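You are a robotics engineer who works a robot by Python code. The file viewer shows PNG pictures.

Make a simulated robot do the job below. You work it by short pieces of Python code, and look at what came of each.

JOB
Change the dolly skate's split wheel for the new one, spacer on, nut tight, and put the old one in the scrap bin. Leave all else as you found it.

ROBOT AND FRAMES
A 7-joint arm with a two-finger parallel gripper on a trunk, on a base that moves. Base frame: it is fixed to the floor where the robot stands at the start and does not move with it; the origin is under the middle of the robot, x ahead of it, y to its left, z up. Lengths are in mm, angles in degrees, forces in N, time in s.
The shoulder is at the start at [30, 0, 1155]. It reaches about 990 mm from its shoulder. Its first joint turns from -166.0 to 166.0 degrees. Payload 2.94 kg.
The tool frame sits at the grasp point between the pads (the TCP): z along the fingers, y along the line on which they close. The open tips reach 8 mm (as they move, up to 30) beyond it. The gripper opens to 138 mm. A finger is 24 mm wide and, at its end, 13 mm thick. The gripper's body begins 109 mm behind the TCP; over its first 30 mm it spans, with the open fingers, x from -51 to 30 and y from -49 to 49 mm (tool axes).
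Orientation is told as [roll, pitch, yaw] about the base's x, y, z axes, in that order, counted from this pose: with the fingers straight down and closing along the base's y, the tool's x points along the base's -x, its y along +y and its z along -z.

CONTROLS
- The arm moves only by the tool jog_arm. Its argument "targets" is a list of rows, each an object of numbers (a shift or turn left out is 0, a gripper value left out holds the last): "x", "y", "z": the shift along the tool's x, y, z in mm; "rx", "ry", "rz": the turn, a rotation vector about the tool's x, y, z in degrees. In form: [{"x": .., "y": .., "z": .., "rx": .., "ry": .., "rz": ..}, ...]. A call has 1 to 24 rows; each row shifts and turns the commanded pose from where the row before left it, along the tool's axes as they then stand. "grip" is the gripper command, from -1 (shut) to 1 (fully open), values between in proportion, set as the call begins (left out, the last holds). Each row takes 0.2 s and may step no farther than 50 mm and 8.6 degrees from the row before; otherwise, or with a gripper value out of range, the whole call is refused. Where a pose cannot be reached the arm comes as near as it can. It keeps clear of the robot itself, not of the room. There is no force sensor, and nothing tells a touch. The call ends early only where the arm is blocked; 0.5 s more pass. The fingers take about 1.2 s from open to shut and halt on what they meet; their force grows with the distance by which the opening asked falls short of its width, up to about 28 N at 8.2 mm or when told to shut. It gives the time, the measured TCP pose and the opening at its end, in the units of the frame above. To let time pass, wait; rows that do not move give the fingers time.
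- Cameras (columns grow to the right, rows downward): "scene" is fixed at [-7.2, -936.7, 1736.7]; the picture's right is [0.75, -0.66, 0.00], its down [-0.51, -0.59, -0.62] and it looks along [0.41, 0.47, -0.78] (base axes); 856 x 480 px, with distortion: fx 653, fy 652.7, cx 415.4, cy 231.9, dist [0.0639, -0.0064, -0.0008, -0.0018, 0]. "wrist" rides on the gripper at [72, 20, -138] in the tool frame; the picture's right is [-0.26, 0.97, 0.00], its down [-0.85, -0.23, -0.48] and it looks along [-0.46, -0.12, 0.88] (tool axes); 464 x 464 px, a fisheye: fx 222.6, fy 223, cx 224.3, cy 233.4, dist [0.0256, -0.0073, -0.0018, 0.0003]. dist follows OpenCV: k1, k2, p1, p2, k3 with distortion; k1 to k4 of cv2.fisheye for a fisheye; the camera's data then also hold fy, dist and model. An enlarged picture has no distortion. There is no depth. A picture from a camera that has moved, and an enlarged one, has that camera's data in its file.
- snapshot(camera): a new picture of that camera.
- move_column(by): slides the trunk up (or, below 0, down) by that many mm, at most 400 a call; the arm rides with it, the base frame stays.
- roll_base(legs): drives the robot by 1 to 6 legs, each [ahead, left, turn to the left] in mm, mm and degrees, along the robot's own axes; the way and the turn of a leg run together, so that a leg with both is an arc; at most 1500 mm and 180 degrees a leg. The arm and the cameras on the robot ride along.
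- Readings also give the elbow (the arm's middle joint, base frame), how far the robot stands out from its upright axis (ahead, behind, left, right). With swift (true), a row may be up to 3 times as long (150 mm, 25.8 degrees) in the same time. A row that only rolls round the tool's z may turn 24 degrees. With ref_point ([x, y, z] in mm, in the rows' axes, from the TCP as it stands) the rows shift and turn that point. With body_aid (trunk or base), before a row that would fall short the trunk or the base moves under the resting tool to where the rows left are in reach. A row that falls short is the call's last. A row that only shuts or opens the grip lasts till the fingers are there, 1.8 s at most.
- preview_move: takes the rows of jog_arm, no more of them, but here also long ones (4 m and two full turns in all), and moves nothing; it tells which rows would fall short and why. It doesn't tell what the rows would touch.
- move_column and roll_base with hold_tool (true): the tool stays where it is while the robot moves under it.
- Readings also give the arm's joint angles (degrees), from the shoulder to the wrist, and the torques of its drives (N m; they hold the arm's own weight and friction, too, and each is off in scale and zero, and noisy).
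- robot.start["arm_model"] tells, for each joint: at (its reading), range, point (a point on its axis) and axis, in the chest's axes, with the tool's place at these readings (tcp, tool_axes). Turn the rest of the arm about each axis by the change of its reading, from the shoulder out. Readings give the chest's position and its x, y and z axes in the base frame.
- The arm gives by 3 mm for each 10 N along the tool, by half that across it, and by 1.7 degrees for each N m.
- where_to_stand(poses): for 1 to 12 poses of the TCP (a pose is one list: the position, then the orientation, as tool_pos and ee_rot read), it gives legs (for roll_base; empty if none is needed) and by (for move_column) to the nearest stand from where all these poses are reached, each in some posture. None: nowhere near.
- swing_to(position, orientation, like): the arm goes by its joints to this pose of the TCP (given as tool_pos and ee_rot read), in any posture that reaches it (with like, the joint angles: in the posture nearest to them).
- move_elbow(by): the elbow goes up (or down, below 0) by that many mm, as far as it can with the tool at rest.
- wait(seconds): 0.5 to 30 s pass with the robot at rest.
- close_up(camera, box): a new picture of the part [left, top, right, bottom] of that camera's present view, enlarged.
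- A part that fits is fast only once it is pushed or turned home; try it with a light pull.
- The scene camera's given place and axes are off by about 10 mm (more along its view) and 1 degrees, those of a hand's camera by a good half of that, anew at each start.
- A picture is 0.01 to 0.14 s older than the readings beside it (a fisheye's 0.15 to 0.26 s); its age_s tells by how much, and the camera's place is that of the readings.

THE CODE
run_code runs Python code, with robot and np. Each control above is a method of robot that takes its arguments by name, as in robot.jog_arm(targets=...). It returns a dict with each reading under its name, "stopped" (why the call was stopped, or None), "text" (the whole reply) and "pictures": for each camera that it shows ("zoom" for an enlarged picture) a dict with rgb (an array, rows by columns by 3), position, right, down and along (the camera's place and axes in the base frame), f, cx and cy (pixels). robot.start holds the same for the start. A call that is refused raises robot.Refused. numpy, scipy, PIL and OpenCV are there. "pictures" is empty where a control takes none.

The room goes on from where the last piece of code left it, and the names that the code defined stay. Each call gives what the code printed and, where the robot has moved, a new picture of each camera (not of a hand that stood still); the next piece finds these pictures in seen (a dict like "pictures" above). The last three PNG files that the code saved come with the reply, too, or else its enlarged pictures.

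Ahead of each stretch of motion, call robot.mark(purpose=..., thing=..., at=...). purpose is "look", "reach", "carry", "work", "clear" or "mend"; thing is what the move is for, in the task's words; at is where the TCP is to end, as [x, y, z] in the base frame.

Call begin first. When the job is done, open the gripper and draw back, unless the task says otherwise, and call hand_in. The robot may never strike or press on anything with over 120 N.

Request:
begin()

```text
The code runs in /workdir/runs/start0.
time_s: 0.0
tool_pos: [151.8, -318.9, 1110.2]
ee_rot: [0.1, 0.0, 0.0]
grip_width: 138.2
joint angles: [-23.7, -26.7, -75.8, 120.8, -27.9, 68.8, -39.7]
joint torques: [0.29, 4.43, 4.91, -7.48, -0.02, 0.07, 0.1]
elbow: [-99.1, -91.3, 1478.7]
trunk travel left (down, up): [-375.0, 79.0]
robot x, y, heading: [-1.5, -0.9, -0.2]
stands out: [283.0, 283.0, 283.0, 413.0]
chest position: [0.8, -0.8, 1154.9]
chest axes: [[1.0, 0.0, 0.0], [0.0, 1.0, 0.0], [0.0, 0.0, 1.0]]
at 0 s; pictures: scene, wrist
```

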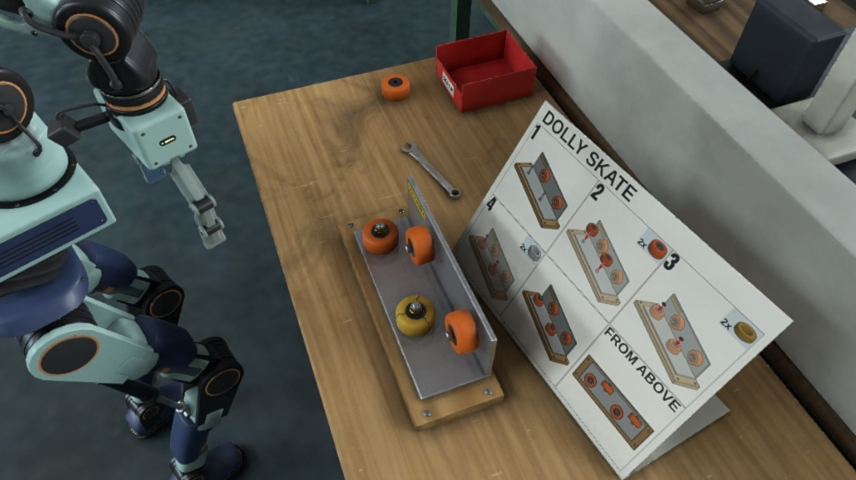

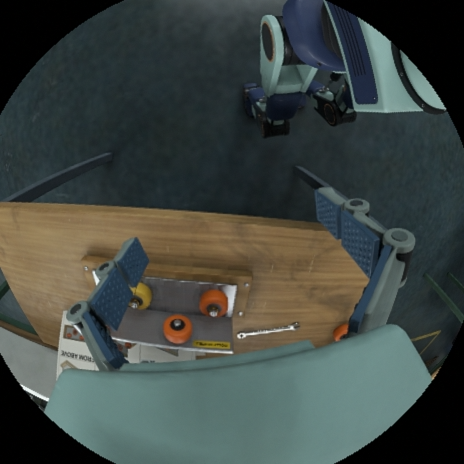

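```python
print(robot.start.keys())
print(robot.start["arm_model"])
for k,v in robot.start["pictures"].items():
    print(k,{a:b for a,b in v.items() if a!='rgb'})
r=robot.close_up(camera="scene",box=[330,160,530,440])
r=robot.close_up(camera="scene",box=[450,90,800,480])
r=robot.close_up(camera="scene",box=[360,20,560,210])
print({a:b for a,b in r['pictures']['zoom'].items() if a!='rgb'}, r['pictures']['zoom']['rgb'].shape)
```

```text
dict_keys(['stopped', 'text', 'time_s', 'tool_pos', 'ee_rot', 'grip_width', 'joint angles', 'joint torques', 'elbow', 'trunk travel left (down, up)', 'robot x, y, heading', 'stands out', 'chest position', 'chest axes', 'pictures', 'arm_model'])
{'at': [-23.69, -26.72, -75.79, 120.75, -27.87, 68.78, -39.65], 'range': [[-164.0, 164.0], [-84.0, 118.0], [-147.0, 147.0], [2.0, 147.0], [-164.0, 164.0], [-115.0, 115.0], [-172.0, 172.0]], 'point': [[30.0, 0.0, -140.0], [30.0, 0.0, 0.0], [-14.5, -19.5, 96.5], [-98.0, -92.4, 325.3], [-19.4, -178.3, 313.0], [151.4, -319.9, 226.9], [151.4, -319.9, 156.9]], 'axis': [[0.0, 0.0, -1.0], [-0.4018, 0.9157, 0.0], [-0.4117, -0.1806, 0.8932], [0.6943, 0.5727, 0.4359], [0.7178, -0.5948, -0.3619], [0.6381, 0.77, 0.0], [0.0001, 0.0, -1.0]], 'slides': [False, False, False, False, False, False, False], 'tcp': [151.4, -319.9, -45.1], 'tool_axes': [[-1.0, -0.0001, -0.0001], [-0.0001, 1.0, 0.0], [0.0001, 0.0, -1.0]]}
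scene {'position': array([  -7.2, -936.7, 1736.7]), 'right': array([ 0.7542, -0.6566,  0.    ]), 'down': array([-0.5131, -0.5894, -0.624 ]), 'along': array([ 0.4097,  0.4706, -0.7815]), 'f': 653.0, 'cx': 415.4, 'cy': 231.9, 'fy': 652.7, 'dist': array([ 0.0639, -0.0064, -0.0008, -0.0018,  0.    ]), 'model': 'radial', 'age_s': 0.047}
wrist {'position': array([  78.6, -300.1, 1248.9]), 'right': array([2.609e-01, 9.654e-01, 3.000e-04]), 'down': array([ 0.8498, -0.2297,  0.4744]), 'along': array([ 0.458 , -0.1235, -0.8803]), 'f': 222.6, 'cx': 224.3, 'cy': 233.4, 'fy': 223.0, 'dist': array([ 0.0256, -0.0073, -0.0018,  0.0003]), 'model': 'fisheye', 'age_s': 0.221}
{'position': array([  -7.2, -936.7, 1736.7]), 'right': array([ 0.7542, -0.6566,  0.    ]), 'down': array([-0.5131, -0.5894, -0.624 ]), 'along': array([ 0.4097,  0.4706, -0.7815]), 'f': 1658.8, 'cx': 315.0, 'cy': 534.5, 'age_s': 0.047} (479, 856, 3)
at 0 s; pictures: 002_zoom.png, 003_zoom.png, 004_zoom.png
```

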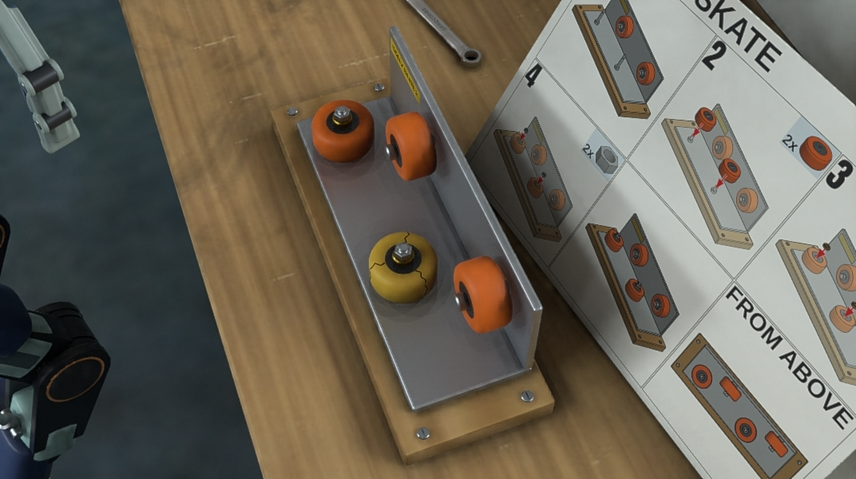

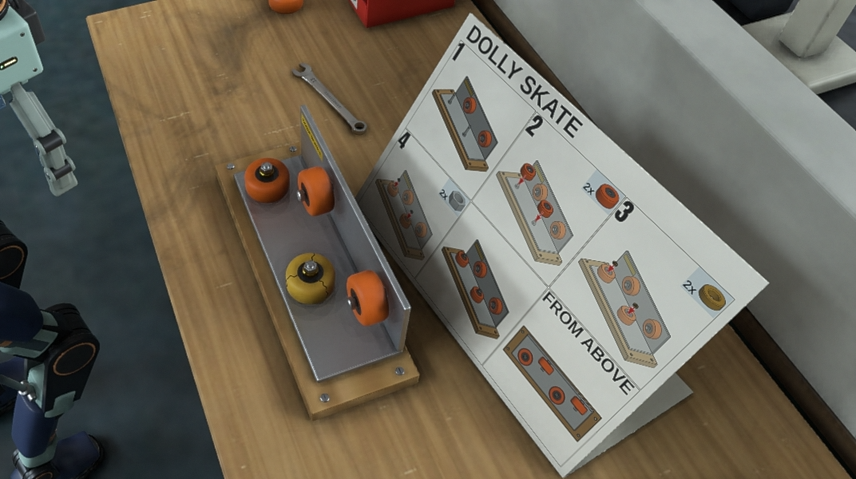

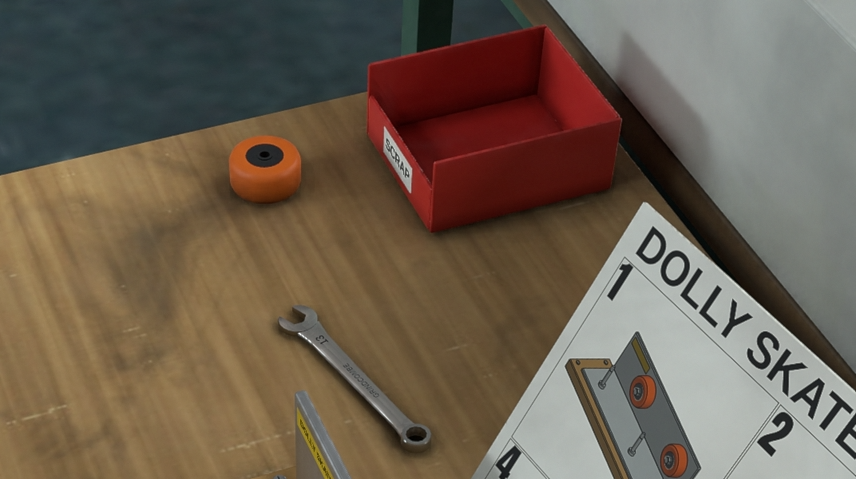

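```python
r=robot.close_up(camera="scene",box=[375,280,455,345])
z1=r['pictures']['zoom']
r=robot.close_up(camera="scene",box=[345,205,425,265])
z2=r['pictures']['zoom']
r=robot.close_up(camera="scene",box=[385,130,475,205])
z3=r['pictures']['zoom']
for z in (z1,z2,z3): print({a:b for a,b in z.items() if a!='rgb'}, z['rgb'].shape)
```

```text
{'position': array([  -7.2, -936.7, 1736.7]), 'right': array([ 0.7542, -0.6566,  0.    ]), 'down': array([-0.5131, -0.5894, -0.624 ]), 'along': array([ 0.4097,  0.4706, -0.7815]), 'f': 4824.7, 'cx': 430.6, 'cy': -355.6, 'age_s': 0.047} (479, 856, 3)
{'position': array([  -7.2, -936.7, 1736.7]), 'right': array([ 0.7542, -0.6566,  0.    ]), 'down': array([-0.5131, -0.5894, -0.624 ]), 'along': array([ 0.4097,  0.4706, -0.7815]), 'f': 5208.7, 'cx': 669.8, 'cy': 214.8, 'age_s': 0.047} (479, 856, 3)
{'position': array([  -7.2, -936.7, 1736.7]), 'right': array([ 0.7542, -0.6566,  0.    ]), 'down': array([-0.5131, -0.5894, -0.624 ]), 'along': array([ 0.4097,  0.4706, -0.7815]), 'f': 4177.2, 'cx': 334.6, 'cy': 650.8, 'age_s': 0.047} (479, 856, 3)
at 0 s; pictures: 005_zoom.png, 006_zoom.png, 007_zoom.png
```

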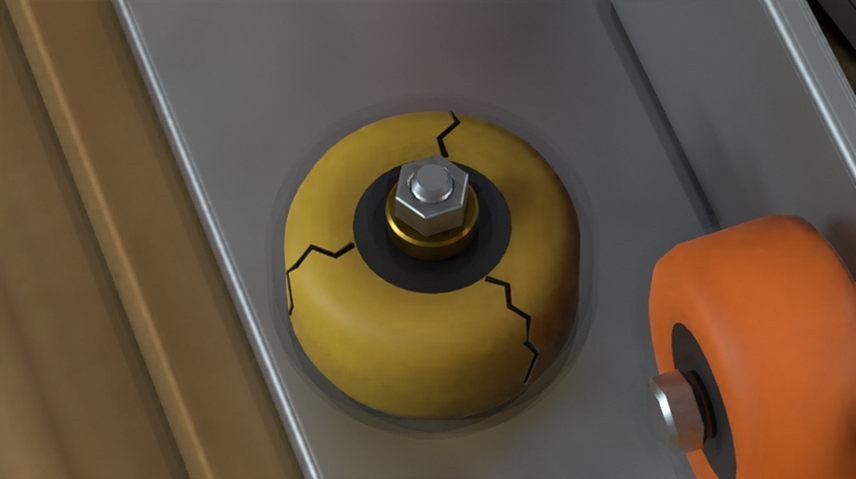

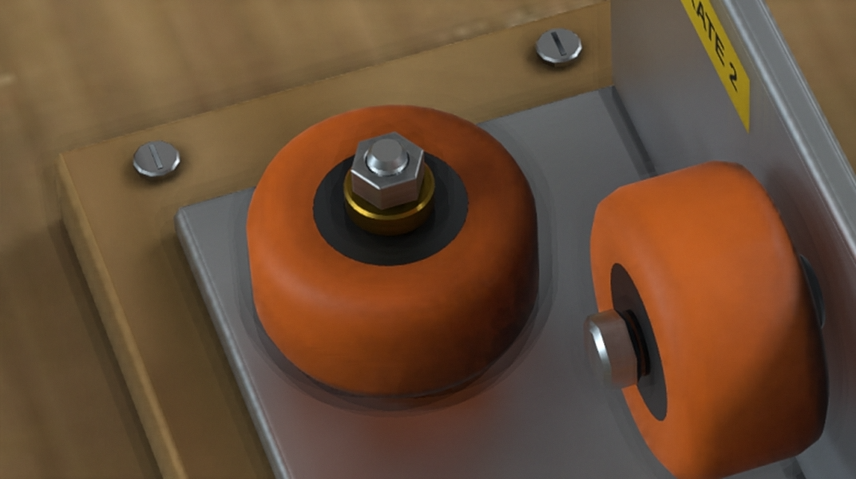

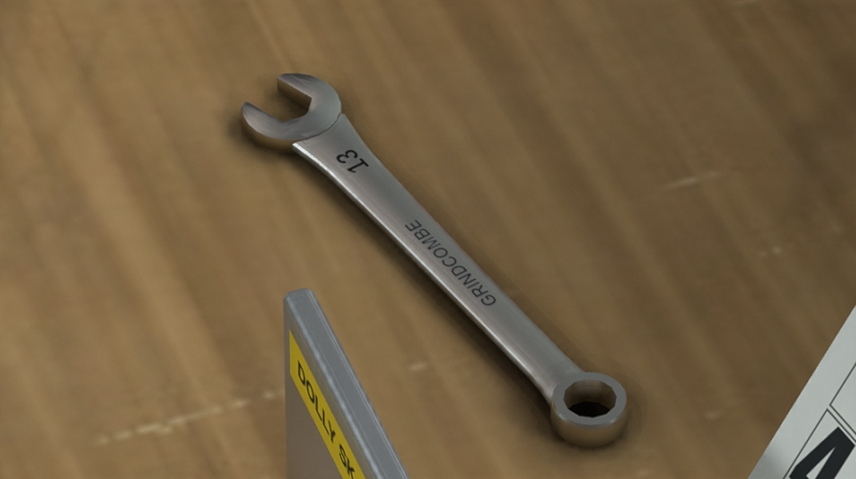

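```python
r=robot.close_up(camera="wrist",box=[100,250,260,370])
w1=r['pictures']['zoom']
r=robot.close_up(camera="wrist",box=[220,280,370,380])
w2=r['pictures']['zoom']
r=robot.close_up(camera="scene",box=[560,200,780,400])
for z in (w1,w2): print({a:b for a,b in z.items() if a!='rgb'}, z['rgb'].shape)
```

```text
{'position': array([  78.6, -300.1, 1248.9]), 'right': array([2.609e-01, 9.654e-01, 3.000e-04]), 'down': array([ 0.8498, -0.2297,  0.4744]), 'along': array([ 0.458 , -0.1235, -0.8803]), 'f': 514.0, 'cx': 369.3, 'cy': 9.9, 'age_s': 0.221} (464, 464, 3)
{'position': array([  78.6, -300.1, 1248.9]), 'right': array([2.609e-01, 9.654e-01, 3.000e-04]), 'down': array([ 0.8498, -0.2297,  0.4744]), 'along': array([ 0.458 , -0.1235, -0.8803]), 'f': 495.0, 'cx': 10.9, 'cy': -48.0, 'age_s': 0.221} (464, 464, 3)
at 0 s; pictures: 008_zoom.png, 009_zoom.png, 010_zoom.png
```

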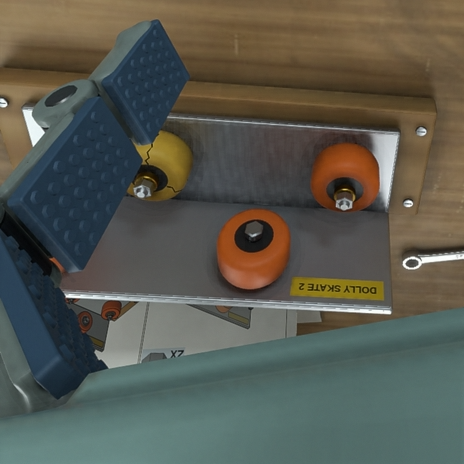

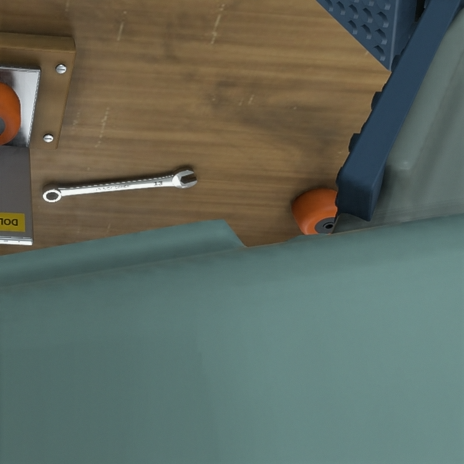

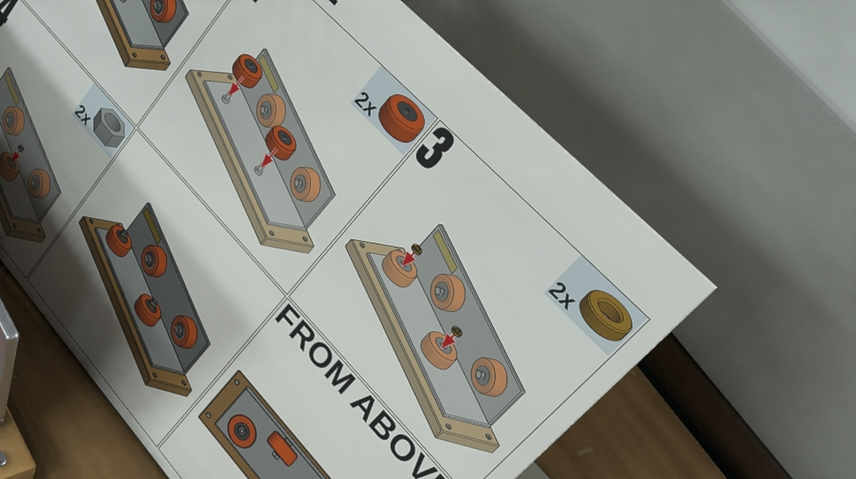

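```python
import cv2
from PIL import Image, ImageDraw
from scipy.spatial.transform import Rotation as Rot
from scipy.optimize import least_squares
np.set_printoptions(precision=2,suppress=True,linewidth=150)
def ray(p,u,v):
    m=p.get('model')
    if m is None:
        x=(u-p['cx'])/p['f']; y=(v-p['cy'])/p['f']
    else:
        K=np.array([[p['f'],0,p['cx']],[0,p['fy'],p['cy']],[0,0,1.]])
        pt=np.array([[[u,v]]],float)
        if m=='fisheye': x,y=cv2.fisheye.undistortPoints(pt,K,np.array(p['dist'],float))[0,0]
        else: x,y=cv2.undistortPoints(pt,K,np.array(p['dist'],float))[0,0]
    d=x*np.array(p['right'])+y*np.array(p['down'])+np.array(p['along'])
    return np.array(p['position'],float),d/np.linalg.norm(d)
def proj(p,P):
    P=np.atleast_2d(np.array(P,float))-p['position']
    C=np.stack([P@p['right'],P@p['down'],P@p['along']],1)
    m=p.get('model')
    if m is None: return np.stack([p['f']*C[:,0]/C[:,2]+p['cx'],p['f']*C[:,1]/C[:,2]+p['cy']],1)
    K=np.array([[p['f'],0,p['cx']],[0,p['fy'],p['cy']],[0,0,1.]])
    if m=='fisheye': return cv2.fisheye.projectPoints(C[None],np.zeros(3),np.zeros(3),K,np.array(p['dist'],float))[0][0]
    return cv2.projectPoints(C,np.zeros(3),np.zeros(3),K,np.array(p['dist'],float))[0][:,0]
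def tri(*rays):
    A=np.zeros((3,3));b=np.zeros(3)
    for o,d in rays:
        M=np.eye(3)-np.outer(d,d);A+=M;b+=M@o
    P=np.linalg.solve(A,b)
    return P,[float(np.round(np.linalg.norm(np.cross(P-o,d)),2)) for o,d in rays]
def onz(r,z):
    o,d=r; return o+d*(z-o[2])/d[2]
S0=robot.start['pictures']['scene'];W0=robot.start['pictures']['wrist']
print('nutY',tri(ray(z1,431,180),ray(w1,143,192)))
print('nutO',tri(ray(z2,386,153),ray(w1,344,204)))
print('screw1',tri(ray(z2,156,158),ray(w2,61,69)))
print('screw2',tri(ray(z2,559,45),ray(w2,48,138)))
print('ring',tri(ray(z3,590,394),ray(w2,52,195)))
print('jaw',tri(ray(z3,296,110),ray(w2,182,180)))
print('flange',tri(ray(z3,297,291),ray(w2,32,243)))
print('newwheel',tri(ray(S0,395,81),ray(w2,328,226)))
```

```text
nutY (array([ 329.13, -558.26,  955.18]), [11.96, 11.96])
nutO (array([ 382.04, -409.76,  956.55]), [11.87, 11.87])
screw1 (array([ 373.68, -340.89,  899.99]), [13.17, 13.17])
screw2 (array([ 456.09, -372.35,  900.88]), [12.95, 12.95])
ring (array([ 563.04, -391.46,  885.97]), [12.23, 12.23])
jaw (array([ 574.25, -251.32,  886.37]), [13.04, 13.04])
flange (array([ 455.89, -392.3 , 1002.13]), [12.31, 12.31])
newwheel (array([ 652.66, -113.4 ,  914.8 ]), [11.67, 11.67])
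at 0 s; pictures: none, as the robot has not moved
```

```python
ZT=880
for n,uv in dict(tableFL=(233,102),tableF2=(343,478),tableL2=(436,58),cardBL=(453,250),cardBR=(622,478),cardback=(731,411),binB1=(462,112),binB2=(533,96)).items():
    print(n,onz(ray(S0,*uv),ZT))
BL=onz(ray(S0,453,250),ZT);BR=onz(ray(S0,622,478),ZT)
e=(BR-BL)/np.linalg.norm(BR-BL)
for n,uv,B in (('TL',(547,101),BL),('TR',(793,321),BR)):
    o,d=ray(S0,*uv);t=((B-o)@e)/(d@e);print(n,o+t*d)
AM=robot.start['arm_model']
def fk(q,chest=np.array([0,0,1155.])):
    T=np.eye(4)
    for i in range(7):
        a=np.array(AM['axis'][i]);a=a/np.linalg.norm(a);p=np.array(AM['point'][i])
        R=Rot.from_rotvec(a*np.radians(q[i]-AM['at'][i])).as_matrix()
        M=np.eye(4);M[:3,:3]=R;M[:3,3]=p-R@p;T=T@M
    M=np.eye(4);M[:3,:3]=np.array(AM['tool_axes']).T;M[:3,3]=AM['tcp']
    T=T@M;T[:3,3]+=chest;return T
R0=np.diag([-1.,1,-1])
def Rof(rpy): return Rot.from_euler('xyz',rpy,degrees=True).as_matrix()@R0
def rpyof(R): return Rot.from_matrix(R@R0.T).as_euler('xyz',degrees=True)
def rows_for(P0,Ra,way,step=45,ang=8.0):
    rows=[];P=np.array(P0,float);R=Ra.copy()
    for Pn,Rn in way:
        Pn=np.array(Pn,float)
        rv=Rot.from_matrix(R.T@Rn).as_rotvec()
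        n=max(1,int(np.ceil(max(np.linalg.norm(Pn-P)/step,np.degrees(np.linalg.norm(rv))/ang))))
        dP=(Pn-P)/n
        for i in range(n):
            s=R.T@dP;w=np.degrees(rv/n)
            rows.append(dict(x=float(s[0]),y=float(s[1]),z=float(s[2]),rx=float(w[0]),ry=float(w[1]),rz=float(w[2])))
            R=R@Rot.from_rotvec(rv/n).as_matrix()
        P=Pn
    return rows
P0=np.array(robot.start['tool_pos']);Ra=Rof(robot.start['ee_rot'])
way=[([568,-305,1080],Rof([0,0,85])),([568,-305,910],Rof([0,0,85])),([568,-305,1060],Rof([0,0,85])),([320,-465,1060],Rof([0,0,95])),([320,-465,975],Rof([0,0,95])),([270,-490,975],Rof([0,0,130])),([245,-525,975],Rof([0,0,160]))]
r=robot.preview_move(targets=rows_for(P0,Ra,way,step=1000,ang=100))
print(r['text']);print(r.keys())
```

```text
tableFL [385.98  63.29 880.  ]
tableF2 [ 107.05 -664.58  880.  ]
tableL2 [784.72 -93.81 880.  ]
cardBL [ 463.51 -490.08  880.  ]
cardBR [ 376.84 -898.02  880.  ]
cardback [ 560.94 -937.8   880.  ]
binB1 [ 708.6  -253.84  880.  ]
binB2 [ 848.4  -312.85  880.  ]
TL [ 599.92 -519.06 1135.53]
TR [ 501.64 -924.54 1164.41]
would fall short: row 7 (row 7: joint 2, 7 at its end (1 is at the shoulder); short by 15.0 mm and 11.0 degrees; another posture of the arm reaches the last pose; with body_aid the robot looks for a place from which the rows are in reach)
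dict_keys(['stopped', 'text', 'would fall short', 'pictures'])
at 0 s; pictures: scene, wrist
```

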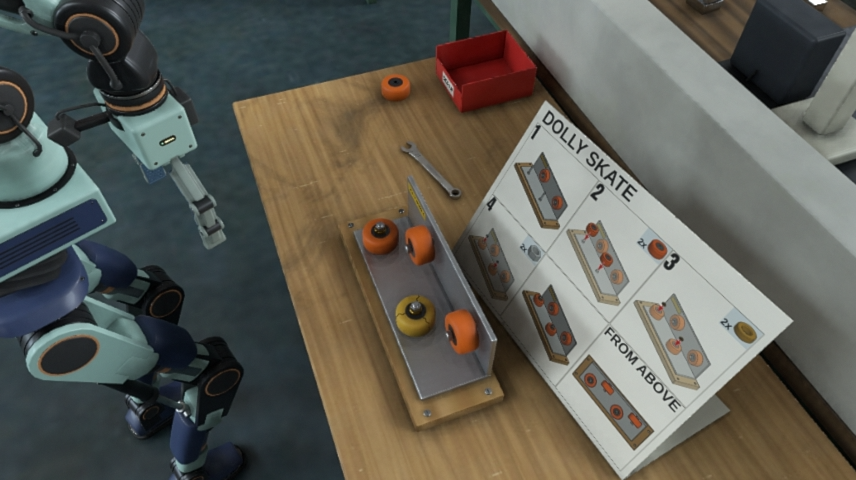

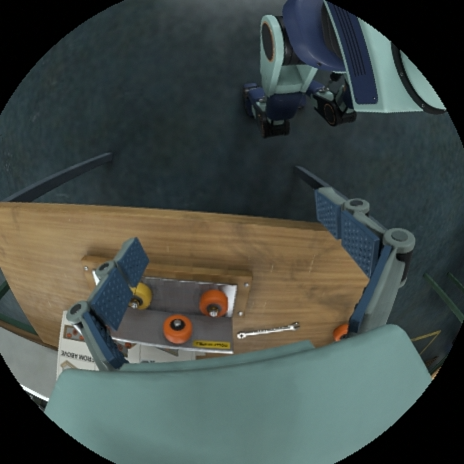

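```python
CMD=[np.array([151.4,-319.9,1109.9]),Rof([0,0,0])]
LOG=[]
def show(r):
    print('t',r['time_s'],'pos',r['tool_pos'],'rot',r['ee_rot'],'w',r['grip_width'],'stopped',r['stopped'])
    print('  cmd',CMD[0],rpyof(CMD[1]),' d',np.array(r['tool_pos'])-CMD[0])
    print('  q',r['joint angles'],'tq',r['joint torques'],'chest',r['chest position'])
def go(way,grip=None,step=45,ang=8.0,quiet=False,**kw):
    way=[(np.array(p,float),Rof([0,0,R]) if np.isscalar(R) else (Rof(R) if np.shape(R)==(3,) else R)) for p,R in way]
    rows=rows_for(CMD[0],CMD[1],way,step,ang)
    assert len(rows)<=24,len(rows)
    if grip is not None: kw['grip']=float(grip)
    r=robot.jog_arm(targets=rows,**kw)
    CMD[0],CMD[1]=way[-1][0].copy(),way[-1][1].copy()
    LOG.append(dict(cmd=(CMD[0].copy(),CMD[1].copy()),r={k:v for k,v in r.items() if k!='pictures'}))
    if not quiet or r['stopped']: show(r)
    return r
def G(w): return -1+2*w/138.
def zoom(cam,box): return robot.close_up(camera=cam,box=[int(b) for b in box])['pictures']['zoom']
def snap(cam):
    r=robot.snapshot(camera=cam);return r['pictures'][cam]
VIEWS=[]
def tiles(name):
    w=snap('wrist');zs=[]
    for cy in (80,180,280):
        for cx in (70,170,270,370):
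            zs.append(zoom('wrist',[cx-60,cy-60,cx+60,cy+60]))
    VIEWS.append(dict(name=name,w=w,zs=zs,s=snap('scene'),cmd=(CMD[0].copy(),CMD[1].copy()),r=LOG[-1]['r'] if LOG else {k:v for k,v in robot.start.items() if k!='pictures'}))
    return VIEWS[-1]
v=tiles('start')
print(v['w']['position'],W0['position'])
robot.mark(purpose="reach",thing="spanner",at=[568,-310,915])
r=go([([370,-305,1095],42)],grip=G(30))
print(r['text'])
v=tiles('p1')
print({a:b for a,b in v['w'].items() if a!='rgb'})
```

```text
[  78.6 -300.1 1248.9] [  78.6 -300.1 1248.9]
t 1.7 pos [369.2, -303.8, 1096.7] rot [0.0, 0.2, 42.0] w 30.1 stopped None
  cmd [ 370. -305. 1095.] [ 0.  0. 42.]  d [-0.8  1.2  1.7]
  q [-82.7, -36.7, -101.9, 101.1, -37.6, 74.3, -52.1] tq [0.52, 12.36, 6.85, -6.68, -0.11, -0.04, 0.07] chest [0.5, -0.6, 1154.9]
time_s: 1.7
tool_pos: [369.2, -303.8, 1096.7]
ee_rot: [0.0, 0.2, 42.0]
grip_width: 30.1
joint angles: [-82.7, -36.7, -101.9, 101.1, -37.6, 74.3, -52.1]
joint torques: [0.52, 12.36, 6.85, -6.68, -0.11, -0.04, 0.07]
elbow: [36.1, -224.0, 1439.3]
joints allow a turn about the tool's z of: [240.0, -140.0]
trunk travel left (down, up): [-375.0, 79.0]
robot x, y, heading: [-1.5, -0.9, -0.2]
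stands out: [423.0, 283.0, 283.0, 360.0]
chest position: [0.5, -0.6, 1154.9]
chest axes: [[1.0, 0.0, 0.0004], [0.0, 1.0, -0.0002], [-0.0004, 0.0002, 1.0]]
{'position': array([ 302. , -339.3, 1236.2]), 'right': array([-0.45,  0.89, -0.  ]), 'down': array([0.79, 0.4 , 0.47]), 'along': array([ 0.42,  0.21, -0.88]), 'f': 222.6, 'cx': 224.3, 'cy': 233.4, 'fy': 223.0, 'dist': array([ 0.03, -0.01, -0.  ,  0.  ]), 'model': 'fisheye', 'age_s': 0.217}
at 2 s; pictures: scene, wrist, 038_zoom.png, 039_zoom.png, 040_zoom.png
```

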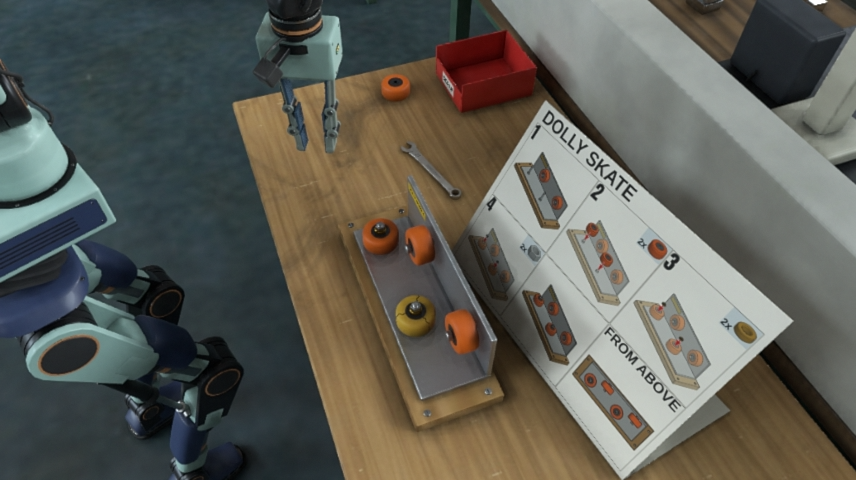

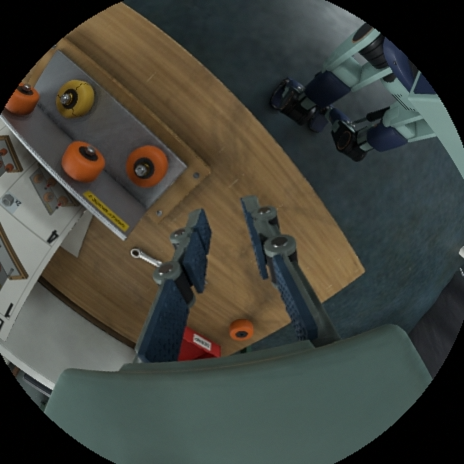

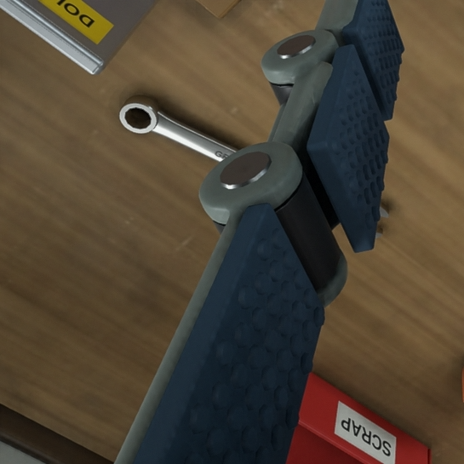

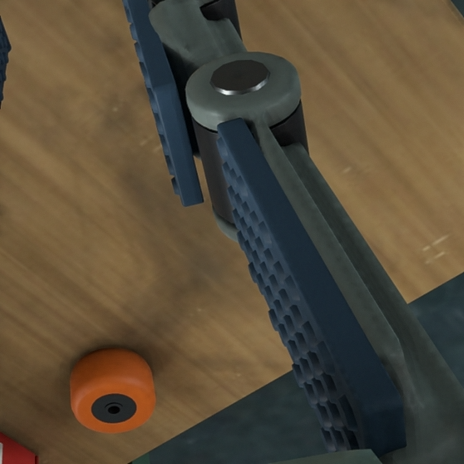

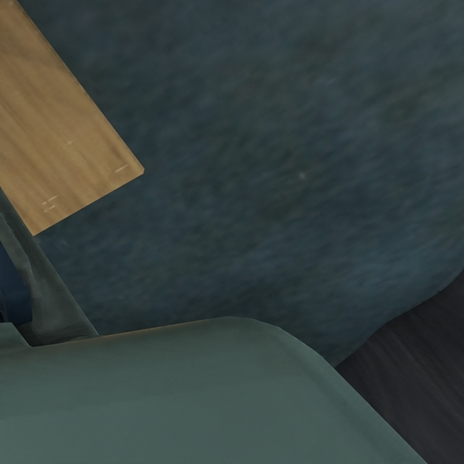

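```python
p1_f=zoom('wrist',[170,180,290,300])
p1_n=zoom('wrist',[45,70,105,130])
p1_s=zoom('scene',[260,70,360,160])
```

```text
at 2 s; pictures: 043_zoom.png, 044_zoom.png, 045_zoom.png
```

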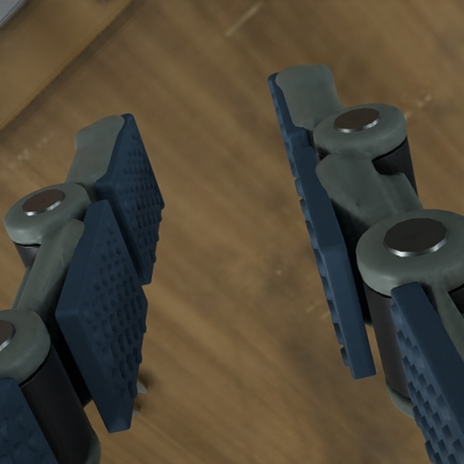

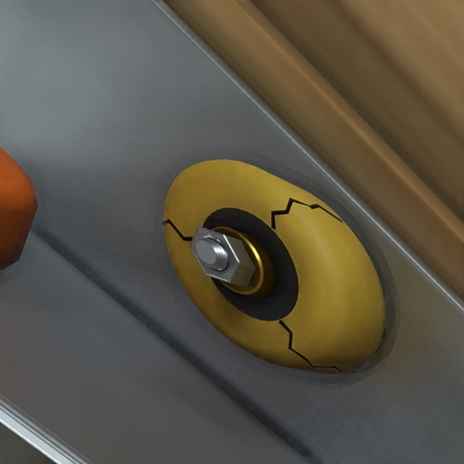

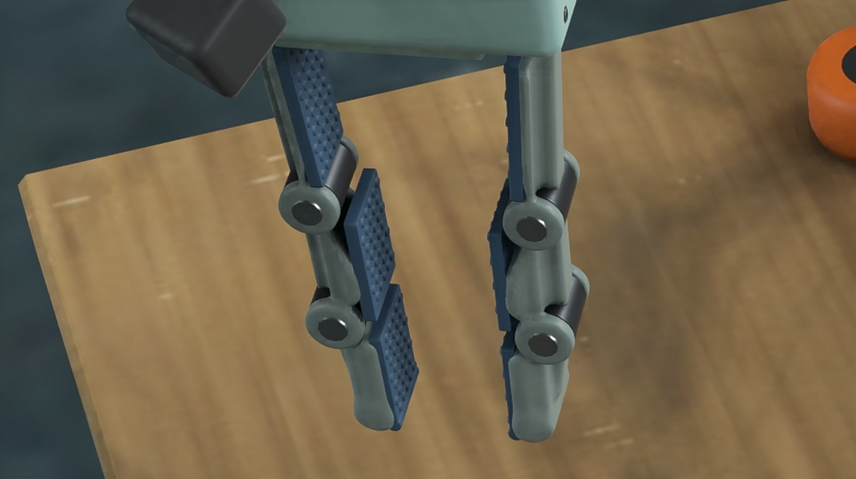

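```python
zs=VIEWS[1]['zs']
print('ring',tri(ray(zs[9],139,117),ray(w2,52,195)))
print('flange',tri(ray(zs[9],97,70),ray(w2,32,243)))
print('nutY',tri(ray(p1_n,206,251),ray(w1,143,192)))
print('newwheel',tri(ray(zs[10],114,409),ray(w2,328,226)))
def camT(p):
    T=np.eye(4);T[:3,:3]=np.array([p['right'],p['down'],p['along']]).T;T[:3,3]=p['position'];return T
def T_of(P,R):
    T=np.eye(4);T[:3,:3]=R;T[:3,3]=P;return T
for v in VIEWS:
    Tr=T_of(v['r']['tool_pos'],Rof(v['r']['ee_rot']));Tc=T_of(*v['cmd'])
    for T in (Tr,Tc):
        X=np.linalg.inv(T)@camT(v['w']);print(v['name'],X[:3,3],np.round(X[:3,:3].T.ravel(),4).tolist())
    print('fk',fk(v['r']['joint angles'])[:3,3])
```

```text
ring (array([ 596.89, -391.99,  874.62]), [1.65, 1.65])
flange (array([ 482.42, -392.84,  998.26]), [2.09, 2.09])
nutY (array([ 347.36, -566.09,  953.8 ]), [3.79, 3.79])
newwheel (array([694.74, -93.43, 901.37]), [0.29, 0.29])
start [  73.2    19.04 -138.67] [-0.2609, 0.9654, 0.0014, -0.8498, -0.2289, -0.4748, -0.458, -0.125, 0.8801]
start [  72.8   19.8 -139. ] [-0.2609, 0.9654, -0.0003, -0.8498, -0.2297, -0.4744, -0.458, -0.1235, 0.8803]
fk [ 151.13 -319.62 1109.62]
p1 [  74.18   18.58 -139.24] [-0.2637, 0.9646, 0.0002, -0.8494, -0.2321, -0.474, -0.4571, -0.1252, 0.8805]
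p1 [  73.49   20.01 -141.2 ] [-0.2637, 0.9646, 0.0011, -0.8511, -0.2321, -0.471, -0.4541, -0.1252, 0.8821]
fk [ 368.64 -304.57 1097.19]
at 2 s; pictures: none, as the robot has not moved
```

```python
r=go([([592,-312,1020],86)])
v=tiles('p2')
p2_a=zoom('wrist',[140,110,320,290])
```

```text
t 3.5 pos [590.9, -312.1, 1019.3] rot [0.0, 0.1, 85.7] w 30.1 stopped None
  cmd [ 592. -312. 1020.] [ 0.  0. 86.]  d [-1.1 -0.1 -0.7]
  q [-124.3, -65.0, -112.4, 57.6, -57.3, 86.3, -90.0] tq [0.37, 22.37, 7.81, -4.89, -0.12, 0.0, 0.13] chest [0.7, -0.8, 1154.9]
at 4 s; pictures: scene, wrist, 058_zoom.png, 059_zoom.png, 061_zoom.png
```

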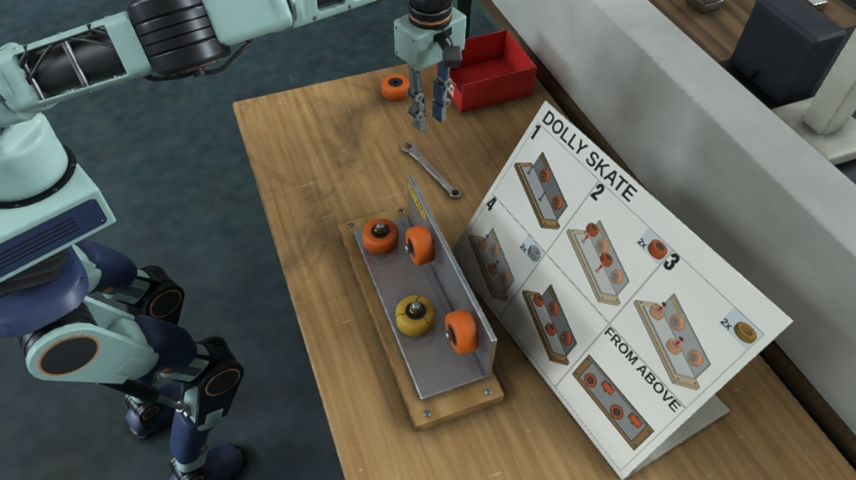

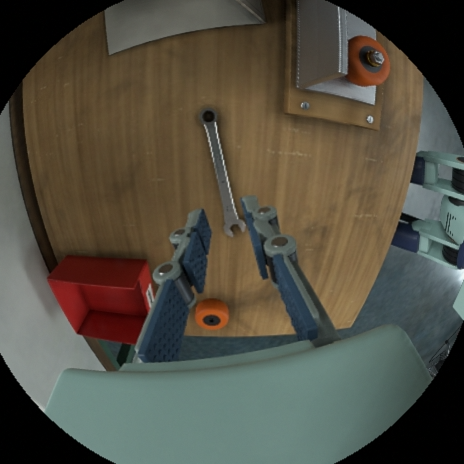

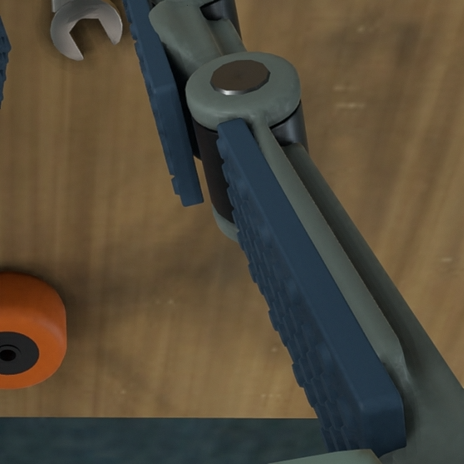

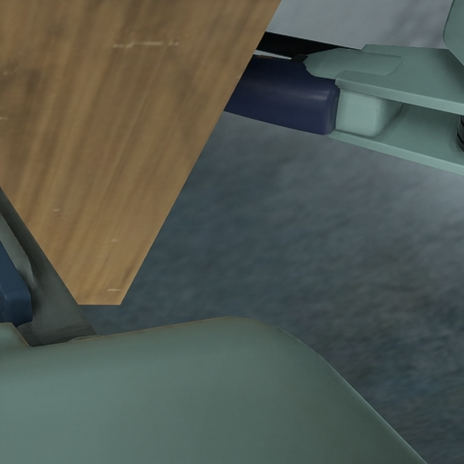

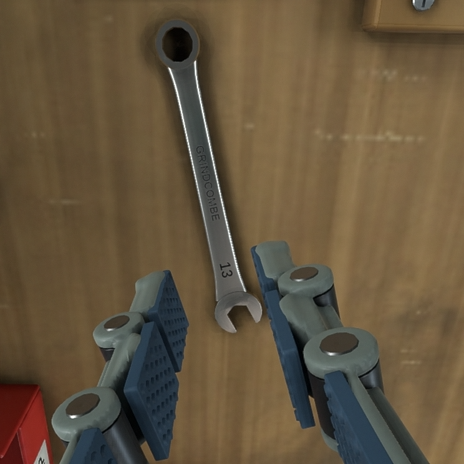

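```python
def ortho(pics,z,x0,x1,y0,y1,s=0.5,T=None):
    # image rows: x decreasing downward ; cols: y decreasing rightward (as seen from above, robot at bottom)
    xs=np.arange(x1,x0,-s);ys=np.arange(y1,y0,-s)
    X,Y=np.meshgrid(xs,ys,indexing='ij');P=np.stack([X.ravel(),Y.ravel(),np.full(X.size,z)],1)
    out=np.zeros(X.shape+(3,),np.uint8);best=np.zeros(X.shape)
    for p in pics:
        uv=proj(p,P).reshape(X.shape+(2,)).astype(np.float32)
        dep=((P-p['position'])@p['along']).reshape(X.shape)
        h,w=p['rgb'].shape[:2]
        ok=(uv[...,0]>1)&(uv[...,0]<w-2)&(uv[...,1]>1)&(uv[...,1]<h-2)&(dep>0)
        sc=np.where(ok,p['f'],0)
        im=cv2.remap(np.ascontiguousarray(p['rgb']),uv[...,0],uv[...,1],cv2.INTER_CUBIC)
        m=sc>best;out[m]=im[m];best[m]=sc[m]
    return out
def save(im,name): Image.fromarray(im).save(name)
SZ=[zoom('scene',[cx-90,cy-50,cx+90,cy+50]) for cx in (310,470) for cy in (70,160,250,340,430)]
box=(250,800,-620,80)
ims=[ortho([v['w']]+v['zs'],872,*box,s=1) for v in VIEWS]+[ortho([VIEWS[0]['s']]+SZ,872,*box,s=1)]
save(np.vstack([np.hstack(ims[:2]),np.hstack(ims[2:])]),'o.png')
```

```text
at 4 s; pictures: o.png
```

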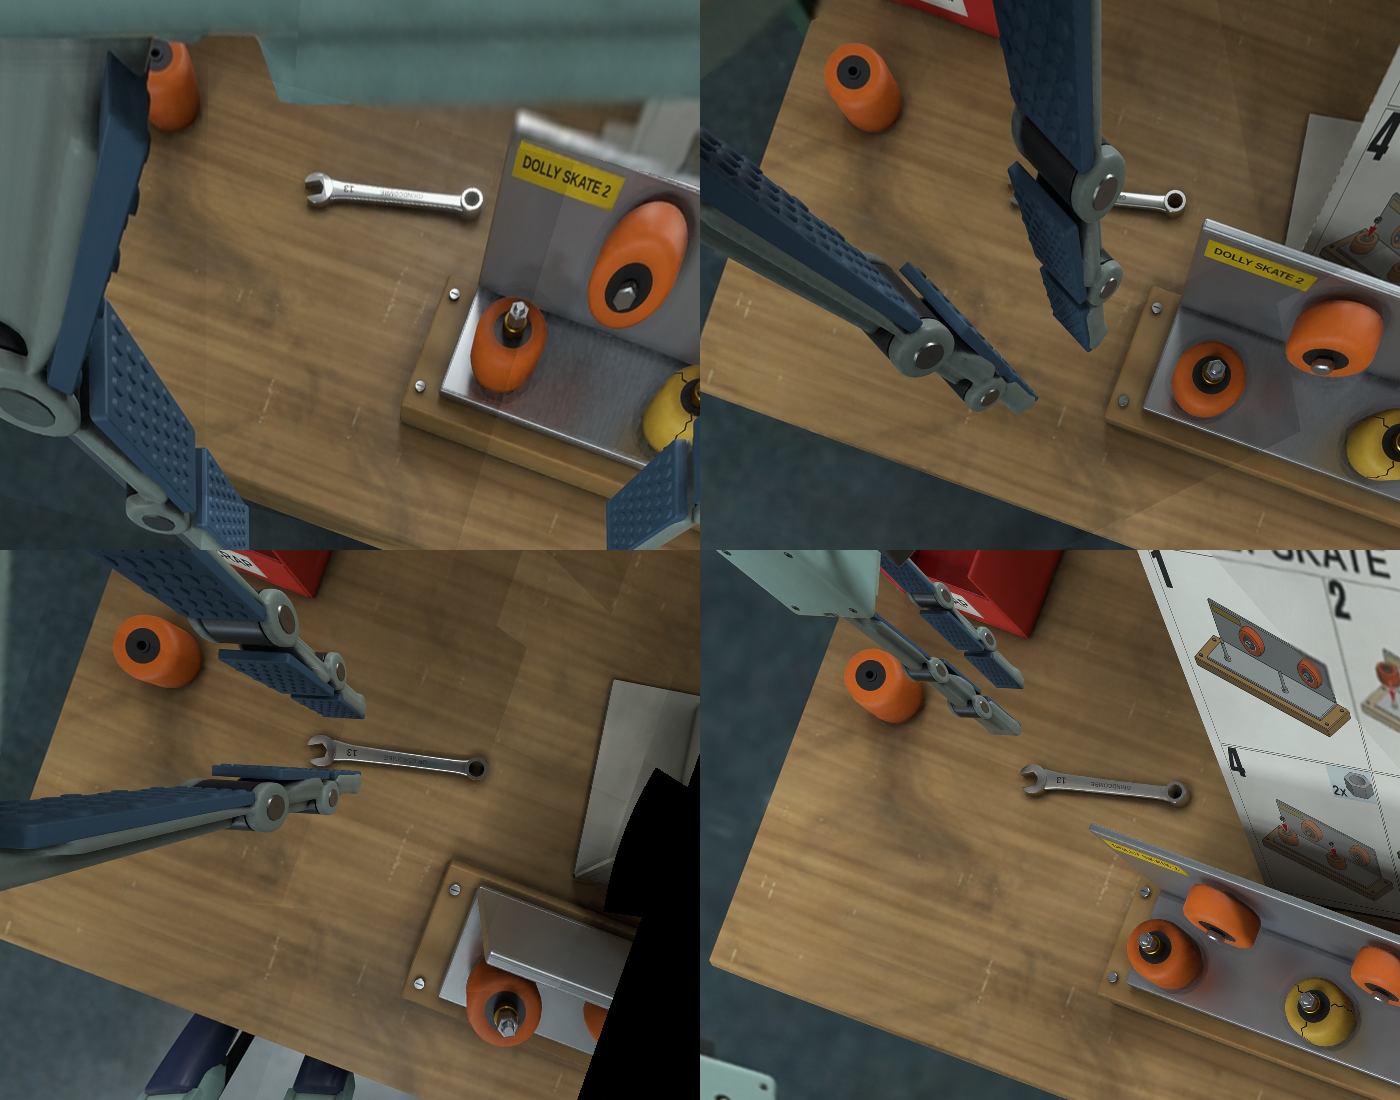

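```python
from scipy.sparse import lil_matrix
def woodmask(im):
    h=cv2.cvtColor(im,cv2.COLOR_RGB2HSV)
    m=(h[...,0]>=12)&(h[...,0]<=22)&(h[...,1]>70)&(h[...,1]<190)&(h[...,2]>50)
    return m
def hp(im,s=0.5):
    g=np.log(cv2.cvtColor(im,cv2.COLOR_RGB2GRAY).astype(np.float32)+5)
    return cv2.GaussianBlur(g,(0,0),0.7/s)-cv2.GaussianBlur(g,(0,0),4/s)
def corrected(p,T):
    q=dict(p);q['position']=T[:3,3].copy();q['right']=T[:3,0].copy();q['down']=T[:3,1].copy();q['along']=T[:3,2].copy();return q
def dT(x):
    T=np.eye(4);T[:3,:3]=Rot.from_rotvec(np.radians(x[3:6])).as_matrix();T[:3,3]=x[:3];return T
CAM={}   # name -> dict(T0, pics, kind, T)
for v in VIEWS: CAM[v['name']]=dict(T0=camT(v['w']),T=camT(v['w']),pics=[v['w']]+v['zs'],kind='w')
CAM['S']=dict(T0=camT(S0),T=camT(S0),pics=[VIEWS[0]['s']]+SZ,kind='s')
def cdir(p,u,v):
    o,d=ray(p,u,v);d=camT(p)[:3,:3].T@d;return d/np.linalg.norm(d)
def match(a,b,z,box,s=0.5,half=36,srch=24,step=40,thr=0.72):
    A,B=[ortho([corrected(p,CAM[n]['T']) for p in CAM[n]['pics']],z,*box,s=s) for n in (a,b)]
    mA,mB=woodmask(A),woodmask(B);gA,gB=hp(A,s),hp(B,s);out=[]
    x0,x1,y0,y1=box
    for i in range(half+srch+8,A.shape[0]-half-srch-8,step):
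        for j in range(half+srch+8,A.shape[1]-half-srch-8,step):
            P=np.array([x1-i*s,y1-j*s,z])
            # skip the skate's board
            d=P[:2]-np.array([400,-350]);
            if d@np.array([0.35,0.94])<45 and -60<d@np.array([0.94,-0.35])<170: continue
            if mA[i-half-6:i+half+6,j-half-6:j+half+6].mean()<0.995: continue
            t=gA[i-half:i+half+1,j-half:j+half+1];w=gB[i-half-srch:i+half+srch+1,j-half-srch:j+half+srch+1]
            c=cv2.matchTemplate(w,t,cv2.TM_CCOEFF_NORMED);k=np.unravel_index(c.argmax(),c.shape)
            if c[k]<thr or min(k)<2 or max(k)>2*srch-2: continue
            ii,jj=i+k[0]-srch,j+k[1]-srch
            if mB[ii-half-6:ii+half+6,jj-half-6:jj+half+6].mean()<0.995: continue
            n=c[k[0]-1:k[0]+2,k[1]-1:k[1]+2].astype(float)
            g=np.array([n[2,1]-n[0,1],n[1,2]-n[1,0]])/2
            H=np.array([[n[2,1]+n[0,1]-2*n[1,1],(n[2,2]+n[0,0]-n[0,2]-n[2,0])/4],[0,n[1,2]+n[1,0]-2*n[1,1]]]);H[1,0]=H[0,1]
            if np.linalg.eigvalsh(-H).min()<0.004: continue
            e=-np.linalg.solve(H,g)
            if abs(e).max()>1.2: continue
            Q=np.array([x1-(ii+e[0])*s,y1-(jj+e[1])*s,z])
            da=np.linalg.inv(CAM[a]['T'])@np.r_[P,1];db=np.linalg.inv(CAM[b]['T'])@np.r_[Q,1]
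            out.append((a,da[:3]/np.linalg.norm(da[:3]),b,db[:3]/np.linalg.norm(db[:3]),P,Q,float(c[k])))
    return out
MT={}
for a,b in (('start','p1'),('start','p2'),('p1','p2')):
    MT[a,b]=match(a,b,872,box)
    print(a,b,len(MT[a,b]),np.median([m[5]-m[4] for m in MT[a,b]],0))
for a in ('start','p1','p2'):
    MT[a,'S']=match(a,'S',872,box,srch=90,thr=0.72)
    print(a,'S',len(MT[a,'S']),np.median([m[5]-m[4] for m in MT[a,'S']],0))
```

```text
start p1 87 [ 0.26 -4.37  0.  ]
start p2 118 [-7.31 -5.23  0.  ]
p1 p2 93 [-6.96  0.46  0.  ]
start S 143 [-33.07 -18.73   0.  ]
p1 S 90 [-34.2 -17.3   0. ]
p2 S 156 [-26.27 -13.25   0.  ]
at 4 s; pictures: none, as the robot has not moved
```

```python
FREE={}  # name -> list of (cam, dir)
def obs(name,cam,p,u,v): FREE.setdefault(name,[]).append((cam,cdir(p,u,v)))
obs('nutY','start',w1,143,192);obs('nutY','p1',p1_n,206,251);obs('nutY','S',z1,431,180)
obs('newwheel','p1',VIEWS[1]['zs'][10],114,409);obs('newwheel','p2',VIEWS[2]['zs'][10],7,354.5)
obs('screw1','S',z2,156,158);obs('screw1','start',w2,61,69)
obs('screw2','S',z2,559,45);obs('screw2','start',w2,48,138)
SOL={}
def solve(verbose=True,sp=0.7,sr=0.12):
    wn=[n for n in CAM if CAM[n]['kind']=='w']
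    def Ts(x):
        X=dT(x[:6]);T={'S':CAM['S']['T0']@dT(x[6:12])}
        for i,n in enumerate(wn): T[n]=CAM[n]['T0']@dT(x[13+6*i:19+6*i])@X
        return T
    pre=[(k,np.array([m[1] for m in M]),np.array([m[3] for m in M])) for k,M in MT.items() if len(M)]
    def res(x,parts=False):
        T=Ts(x);z=872+x[12];out=[];info={}
        for (a,b),da,db in pre:
            PP=[]
            for n,d in ((a,da),(b,db)):
                D=d@T[n][:3,:3].T;o=T[n][:3,3];PP.append(o+D*((z-o[2])/D[:,2])[:,None])
            e=(PP[0]-PP[1])[:,:2];info[a,b]=np.median(np.linalg.norm(e,axis=1));out.append(e.ravel()/0.4)
        for n,L in FREE.items():
            if len(L)<2: continue
            rs=[(T[c][:3,3],T[c][:3,:3]@d) for c,d in L];P,_=tri(*rs);info[n]=(P,_)
            for o,d in rs: out.append(np.cross(P-o,d)/0.3)
        if parts: return info
        return np.concatenate(out)
    def full(x):
        r=res(x);r=r/np.sqrt(np.sqrt(1+r*r))
        pr=[x[:3]/4,x[3:6]/0.5,x[6:9]/12,x[9:12]/1.0]+[np.r_[x[13+6*i:16+6*i]/sp,x[16+6*i:19+6*i]/sr] for i in range(len(wn))]
        return np.concatenate([r]+pr)
    x=np.zeros(13+6*len(wn));s=least_squares(full,x);x=s.x
    T=Ts(x)
    for n in CAM: CAM[n]['T']=T[n]
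    cov=np.linalg.inv(s.jac.T@s.jac);sd=np.sqrt(np.diag(cov))
    SOL.update(X=dT(x[:6]),S=T['S'],zt=872+x[12],x=x)
    if verbose:
        print('X',x[:6],'sd',sd[:6]);print('S',x[6:12],'sd',sd[6:12]);print('zt',872+x[12],sd[12])
        for i,n in enumerate(wn): print(n,x[13+6*i:19+6*i])
        for k,v in res(x,True).items(): print(k,v)
solve()
```

```text
X [ 4.24  1.51  0.32 -0.08 -0.03  1.3 ] sd [1.84 2.46 3.42 0.07 0.15 0.25]
S [ 1.14 -2.71  9.68  1.2   0.38  0.91] sd [4.73 3.47 5.81 0.02 0.18 0.22]
zt 885.6720315621687 4.324909316617519
start [-0.01  0.82  0.91  0.01 -0.21 -0.22]
p1 [ 0.74 -1.45 -1.02  0.02 -0.07  0.49]
p2 [-0.58  0.68  0.12 -0.04  0.27 -0.19]
('start', 'p1') 0.1258996193870301
('start', 'p2') 0.12713337785032094
('p1', 'p2') 0.13596576172320152
('start', 'S') 0.1935039167157827
('p1', 'S') 0.19870283312774528
('p2', 'S') 0.23054340095706033
nutY (array([ 335.26, -552.39,  964.57]), [1.04, 1.13, 0.11])
newwheel (array([ 683.52, -104.77,  914.44]), [0.05, 0.04])
screw1 (array([ 385.93, -336.29,  908.75]), [0.33, 0.33])
screw2 (array([ 468.33, -368.99,  908.76]), [0.19, 0.19])
at 4 s; pictures: none, as the robot has not moved
```

```python
p2_s=zoom('scene',[395,70,470,140])
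p2_l=zoom('wrist',[155,200,235,280])
p2_r=zoom('wrist',[225,185,305,265])
```

```text
at 4 s; pictures: 073_zoom.png, 074_zoom.png, 075_zoom.png
```

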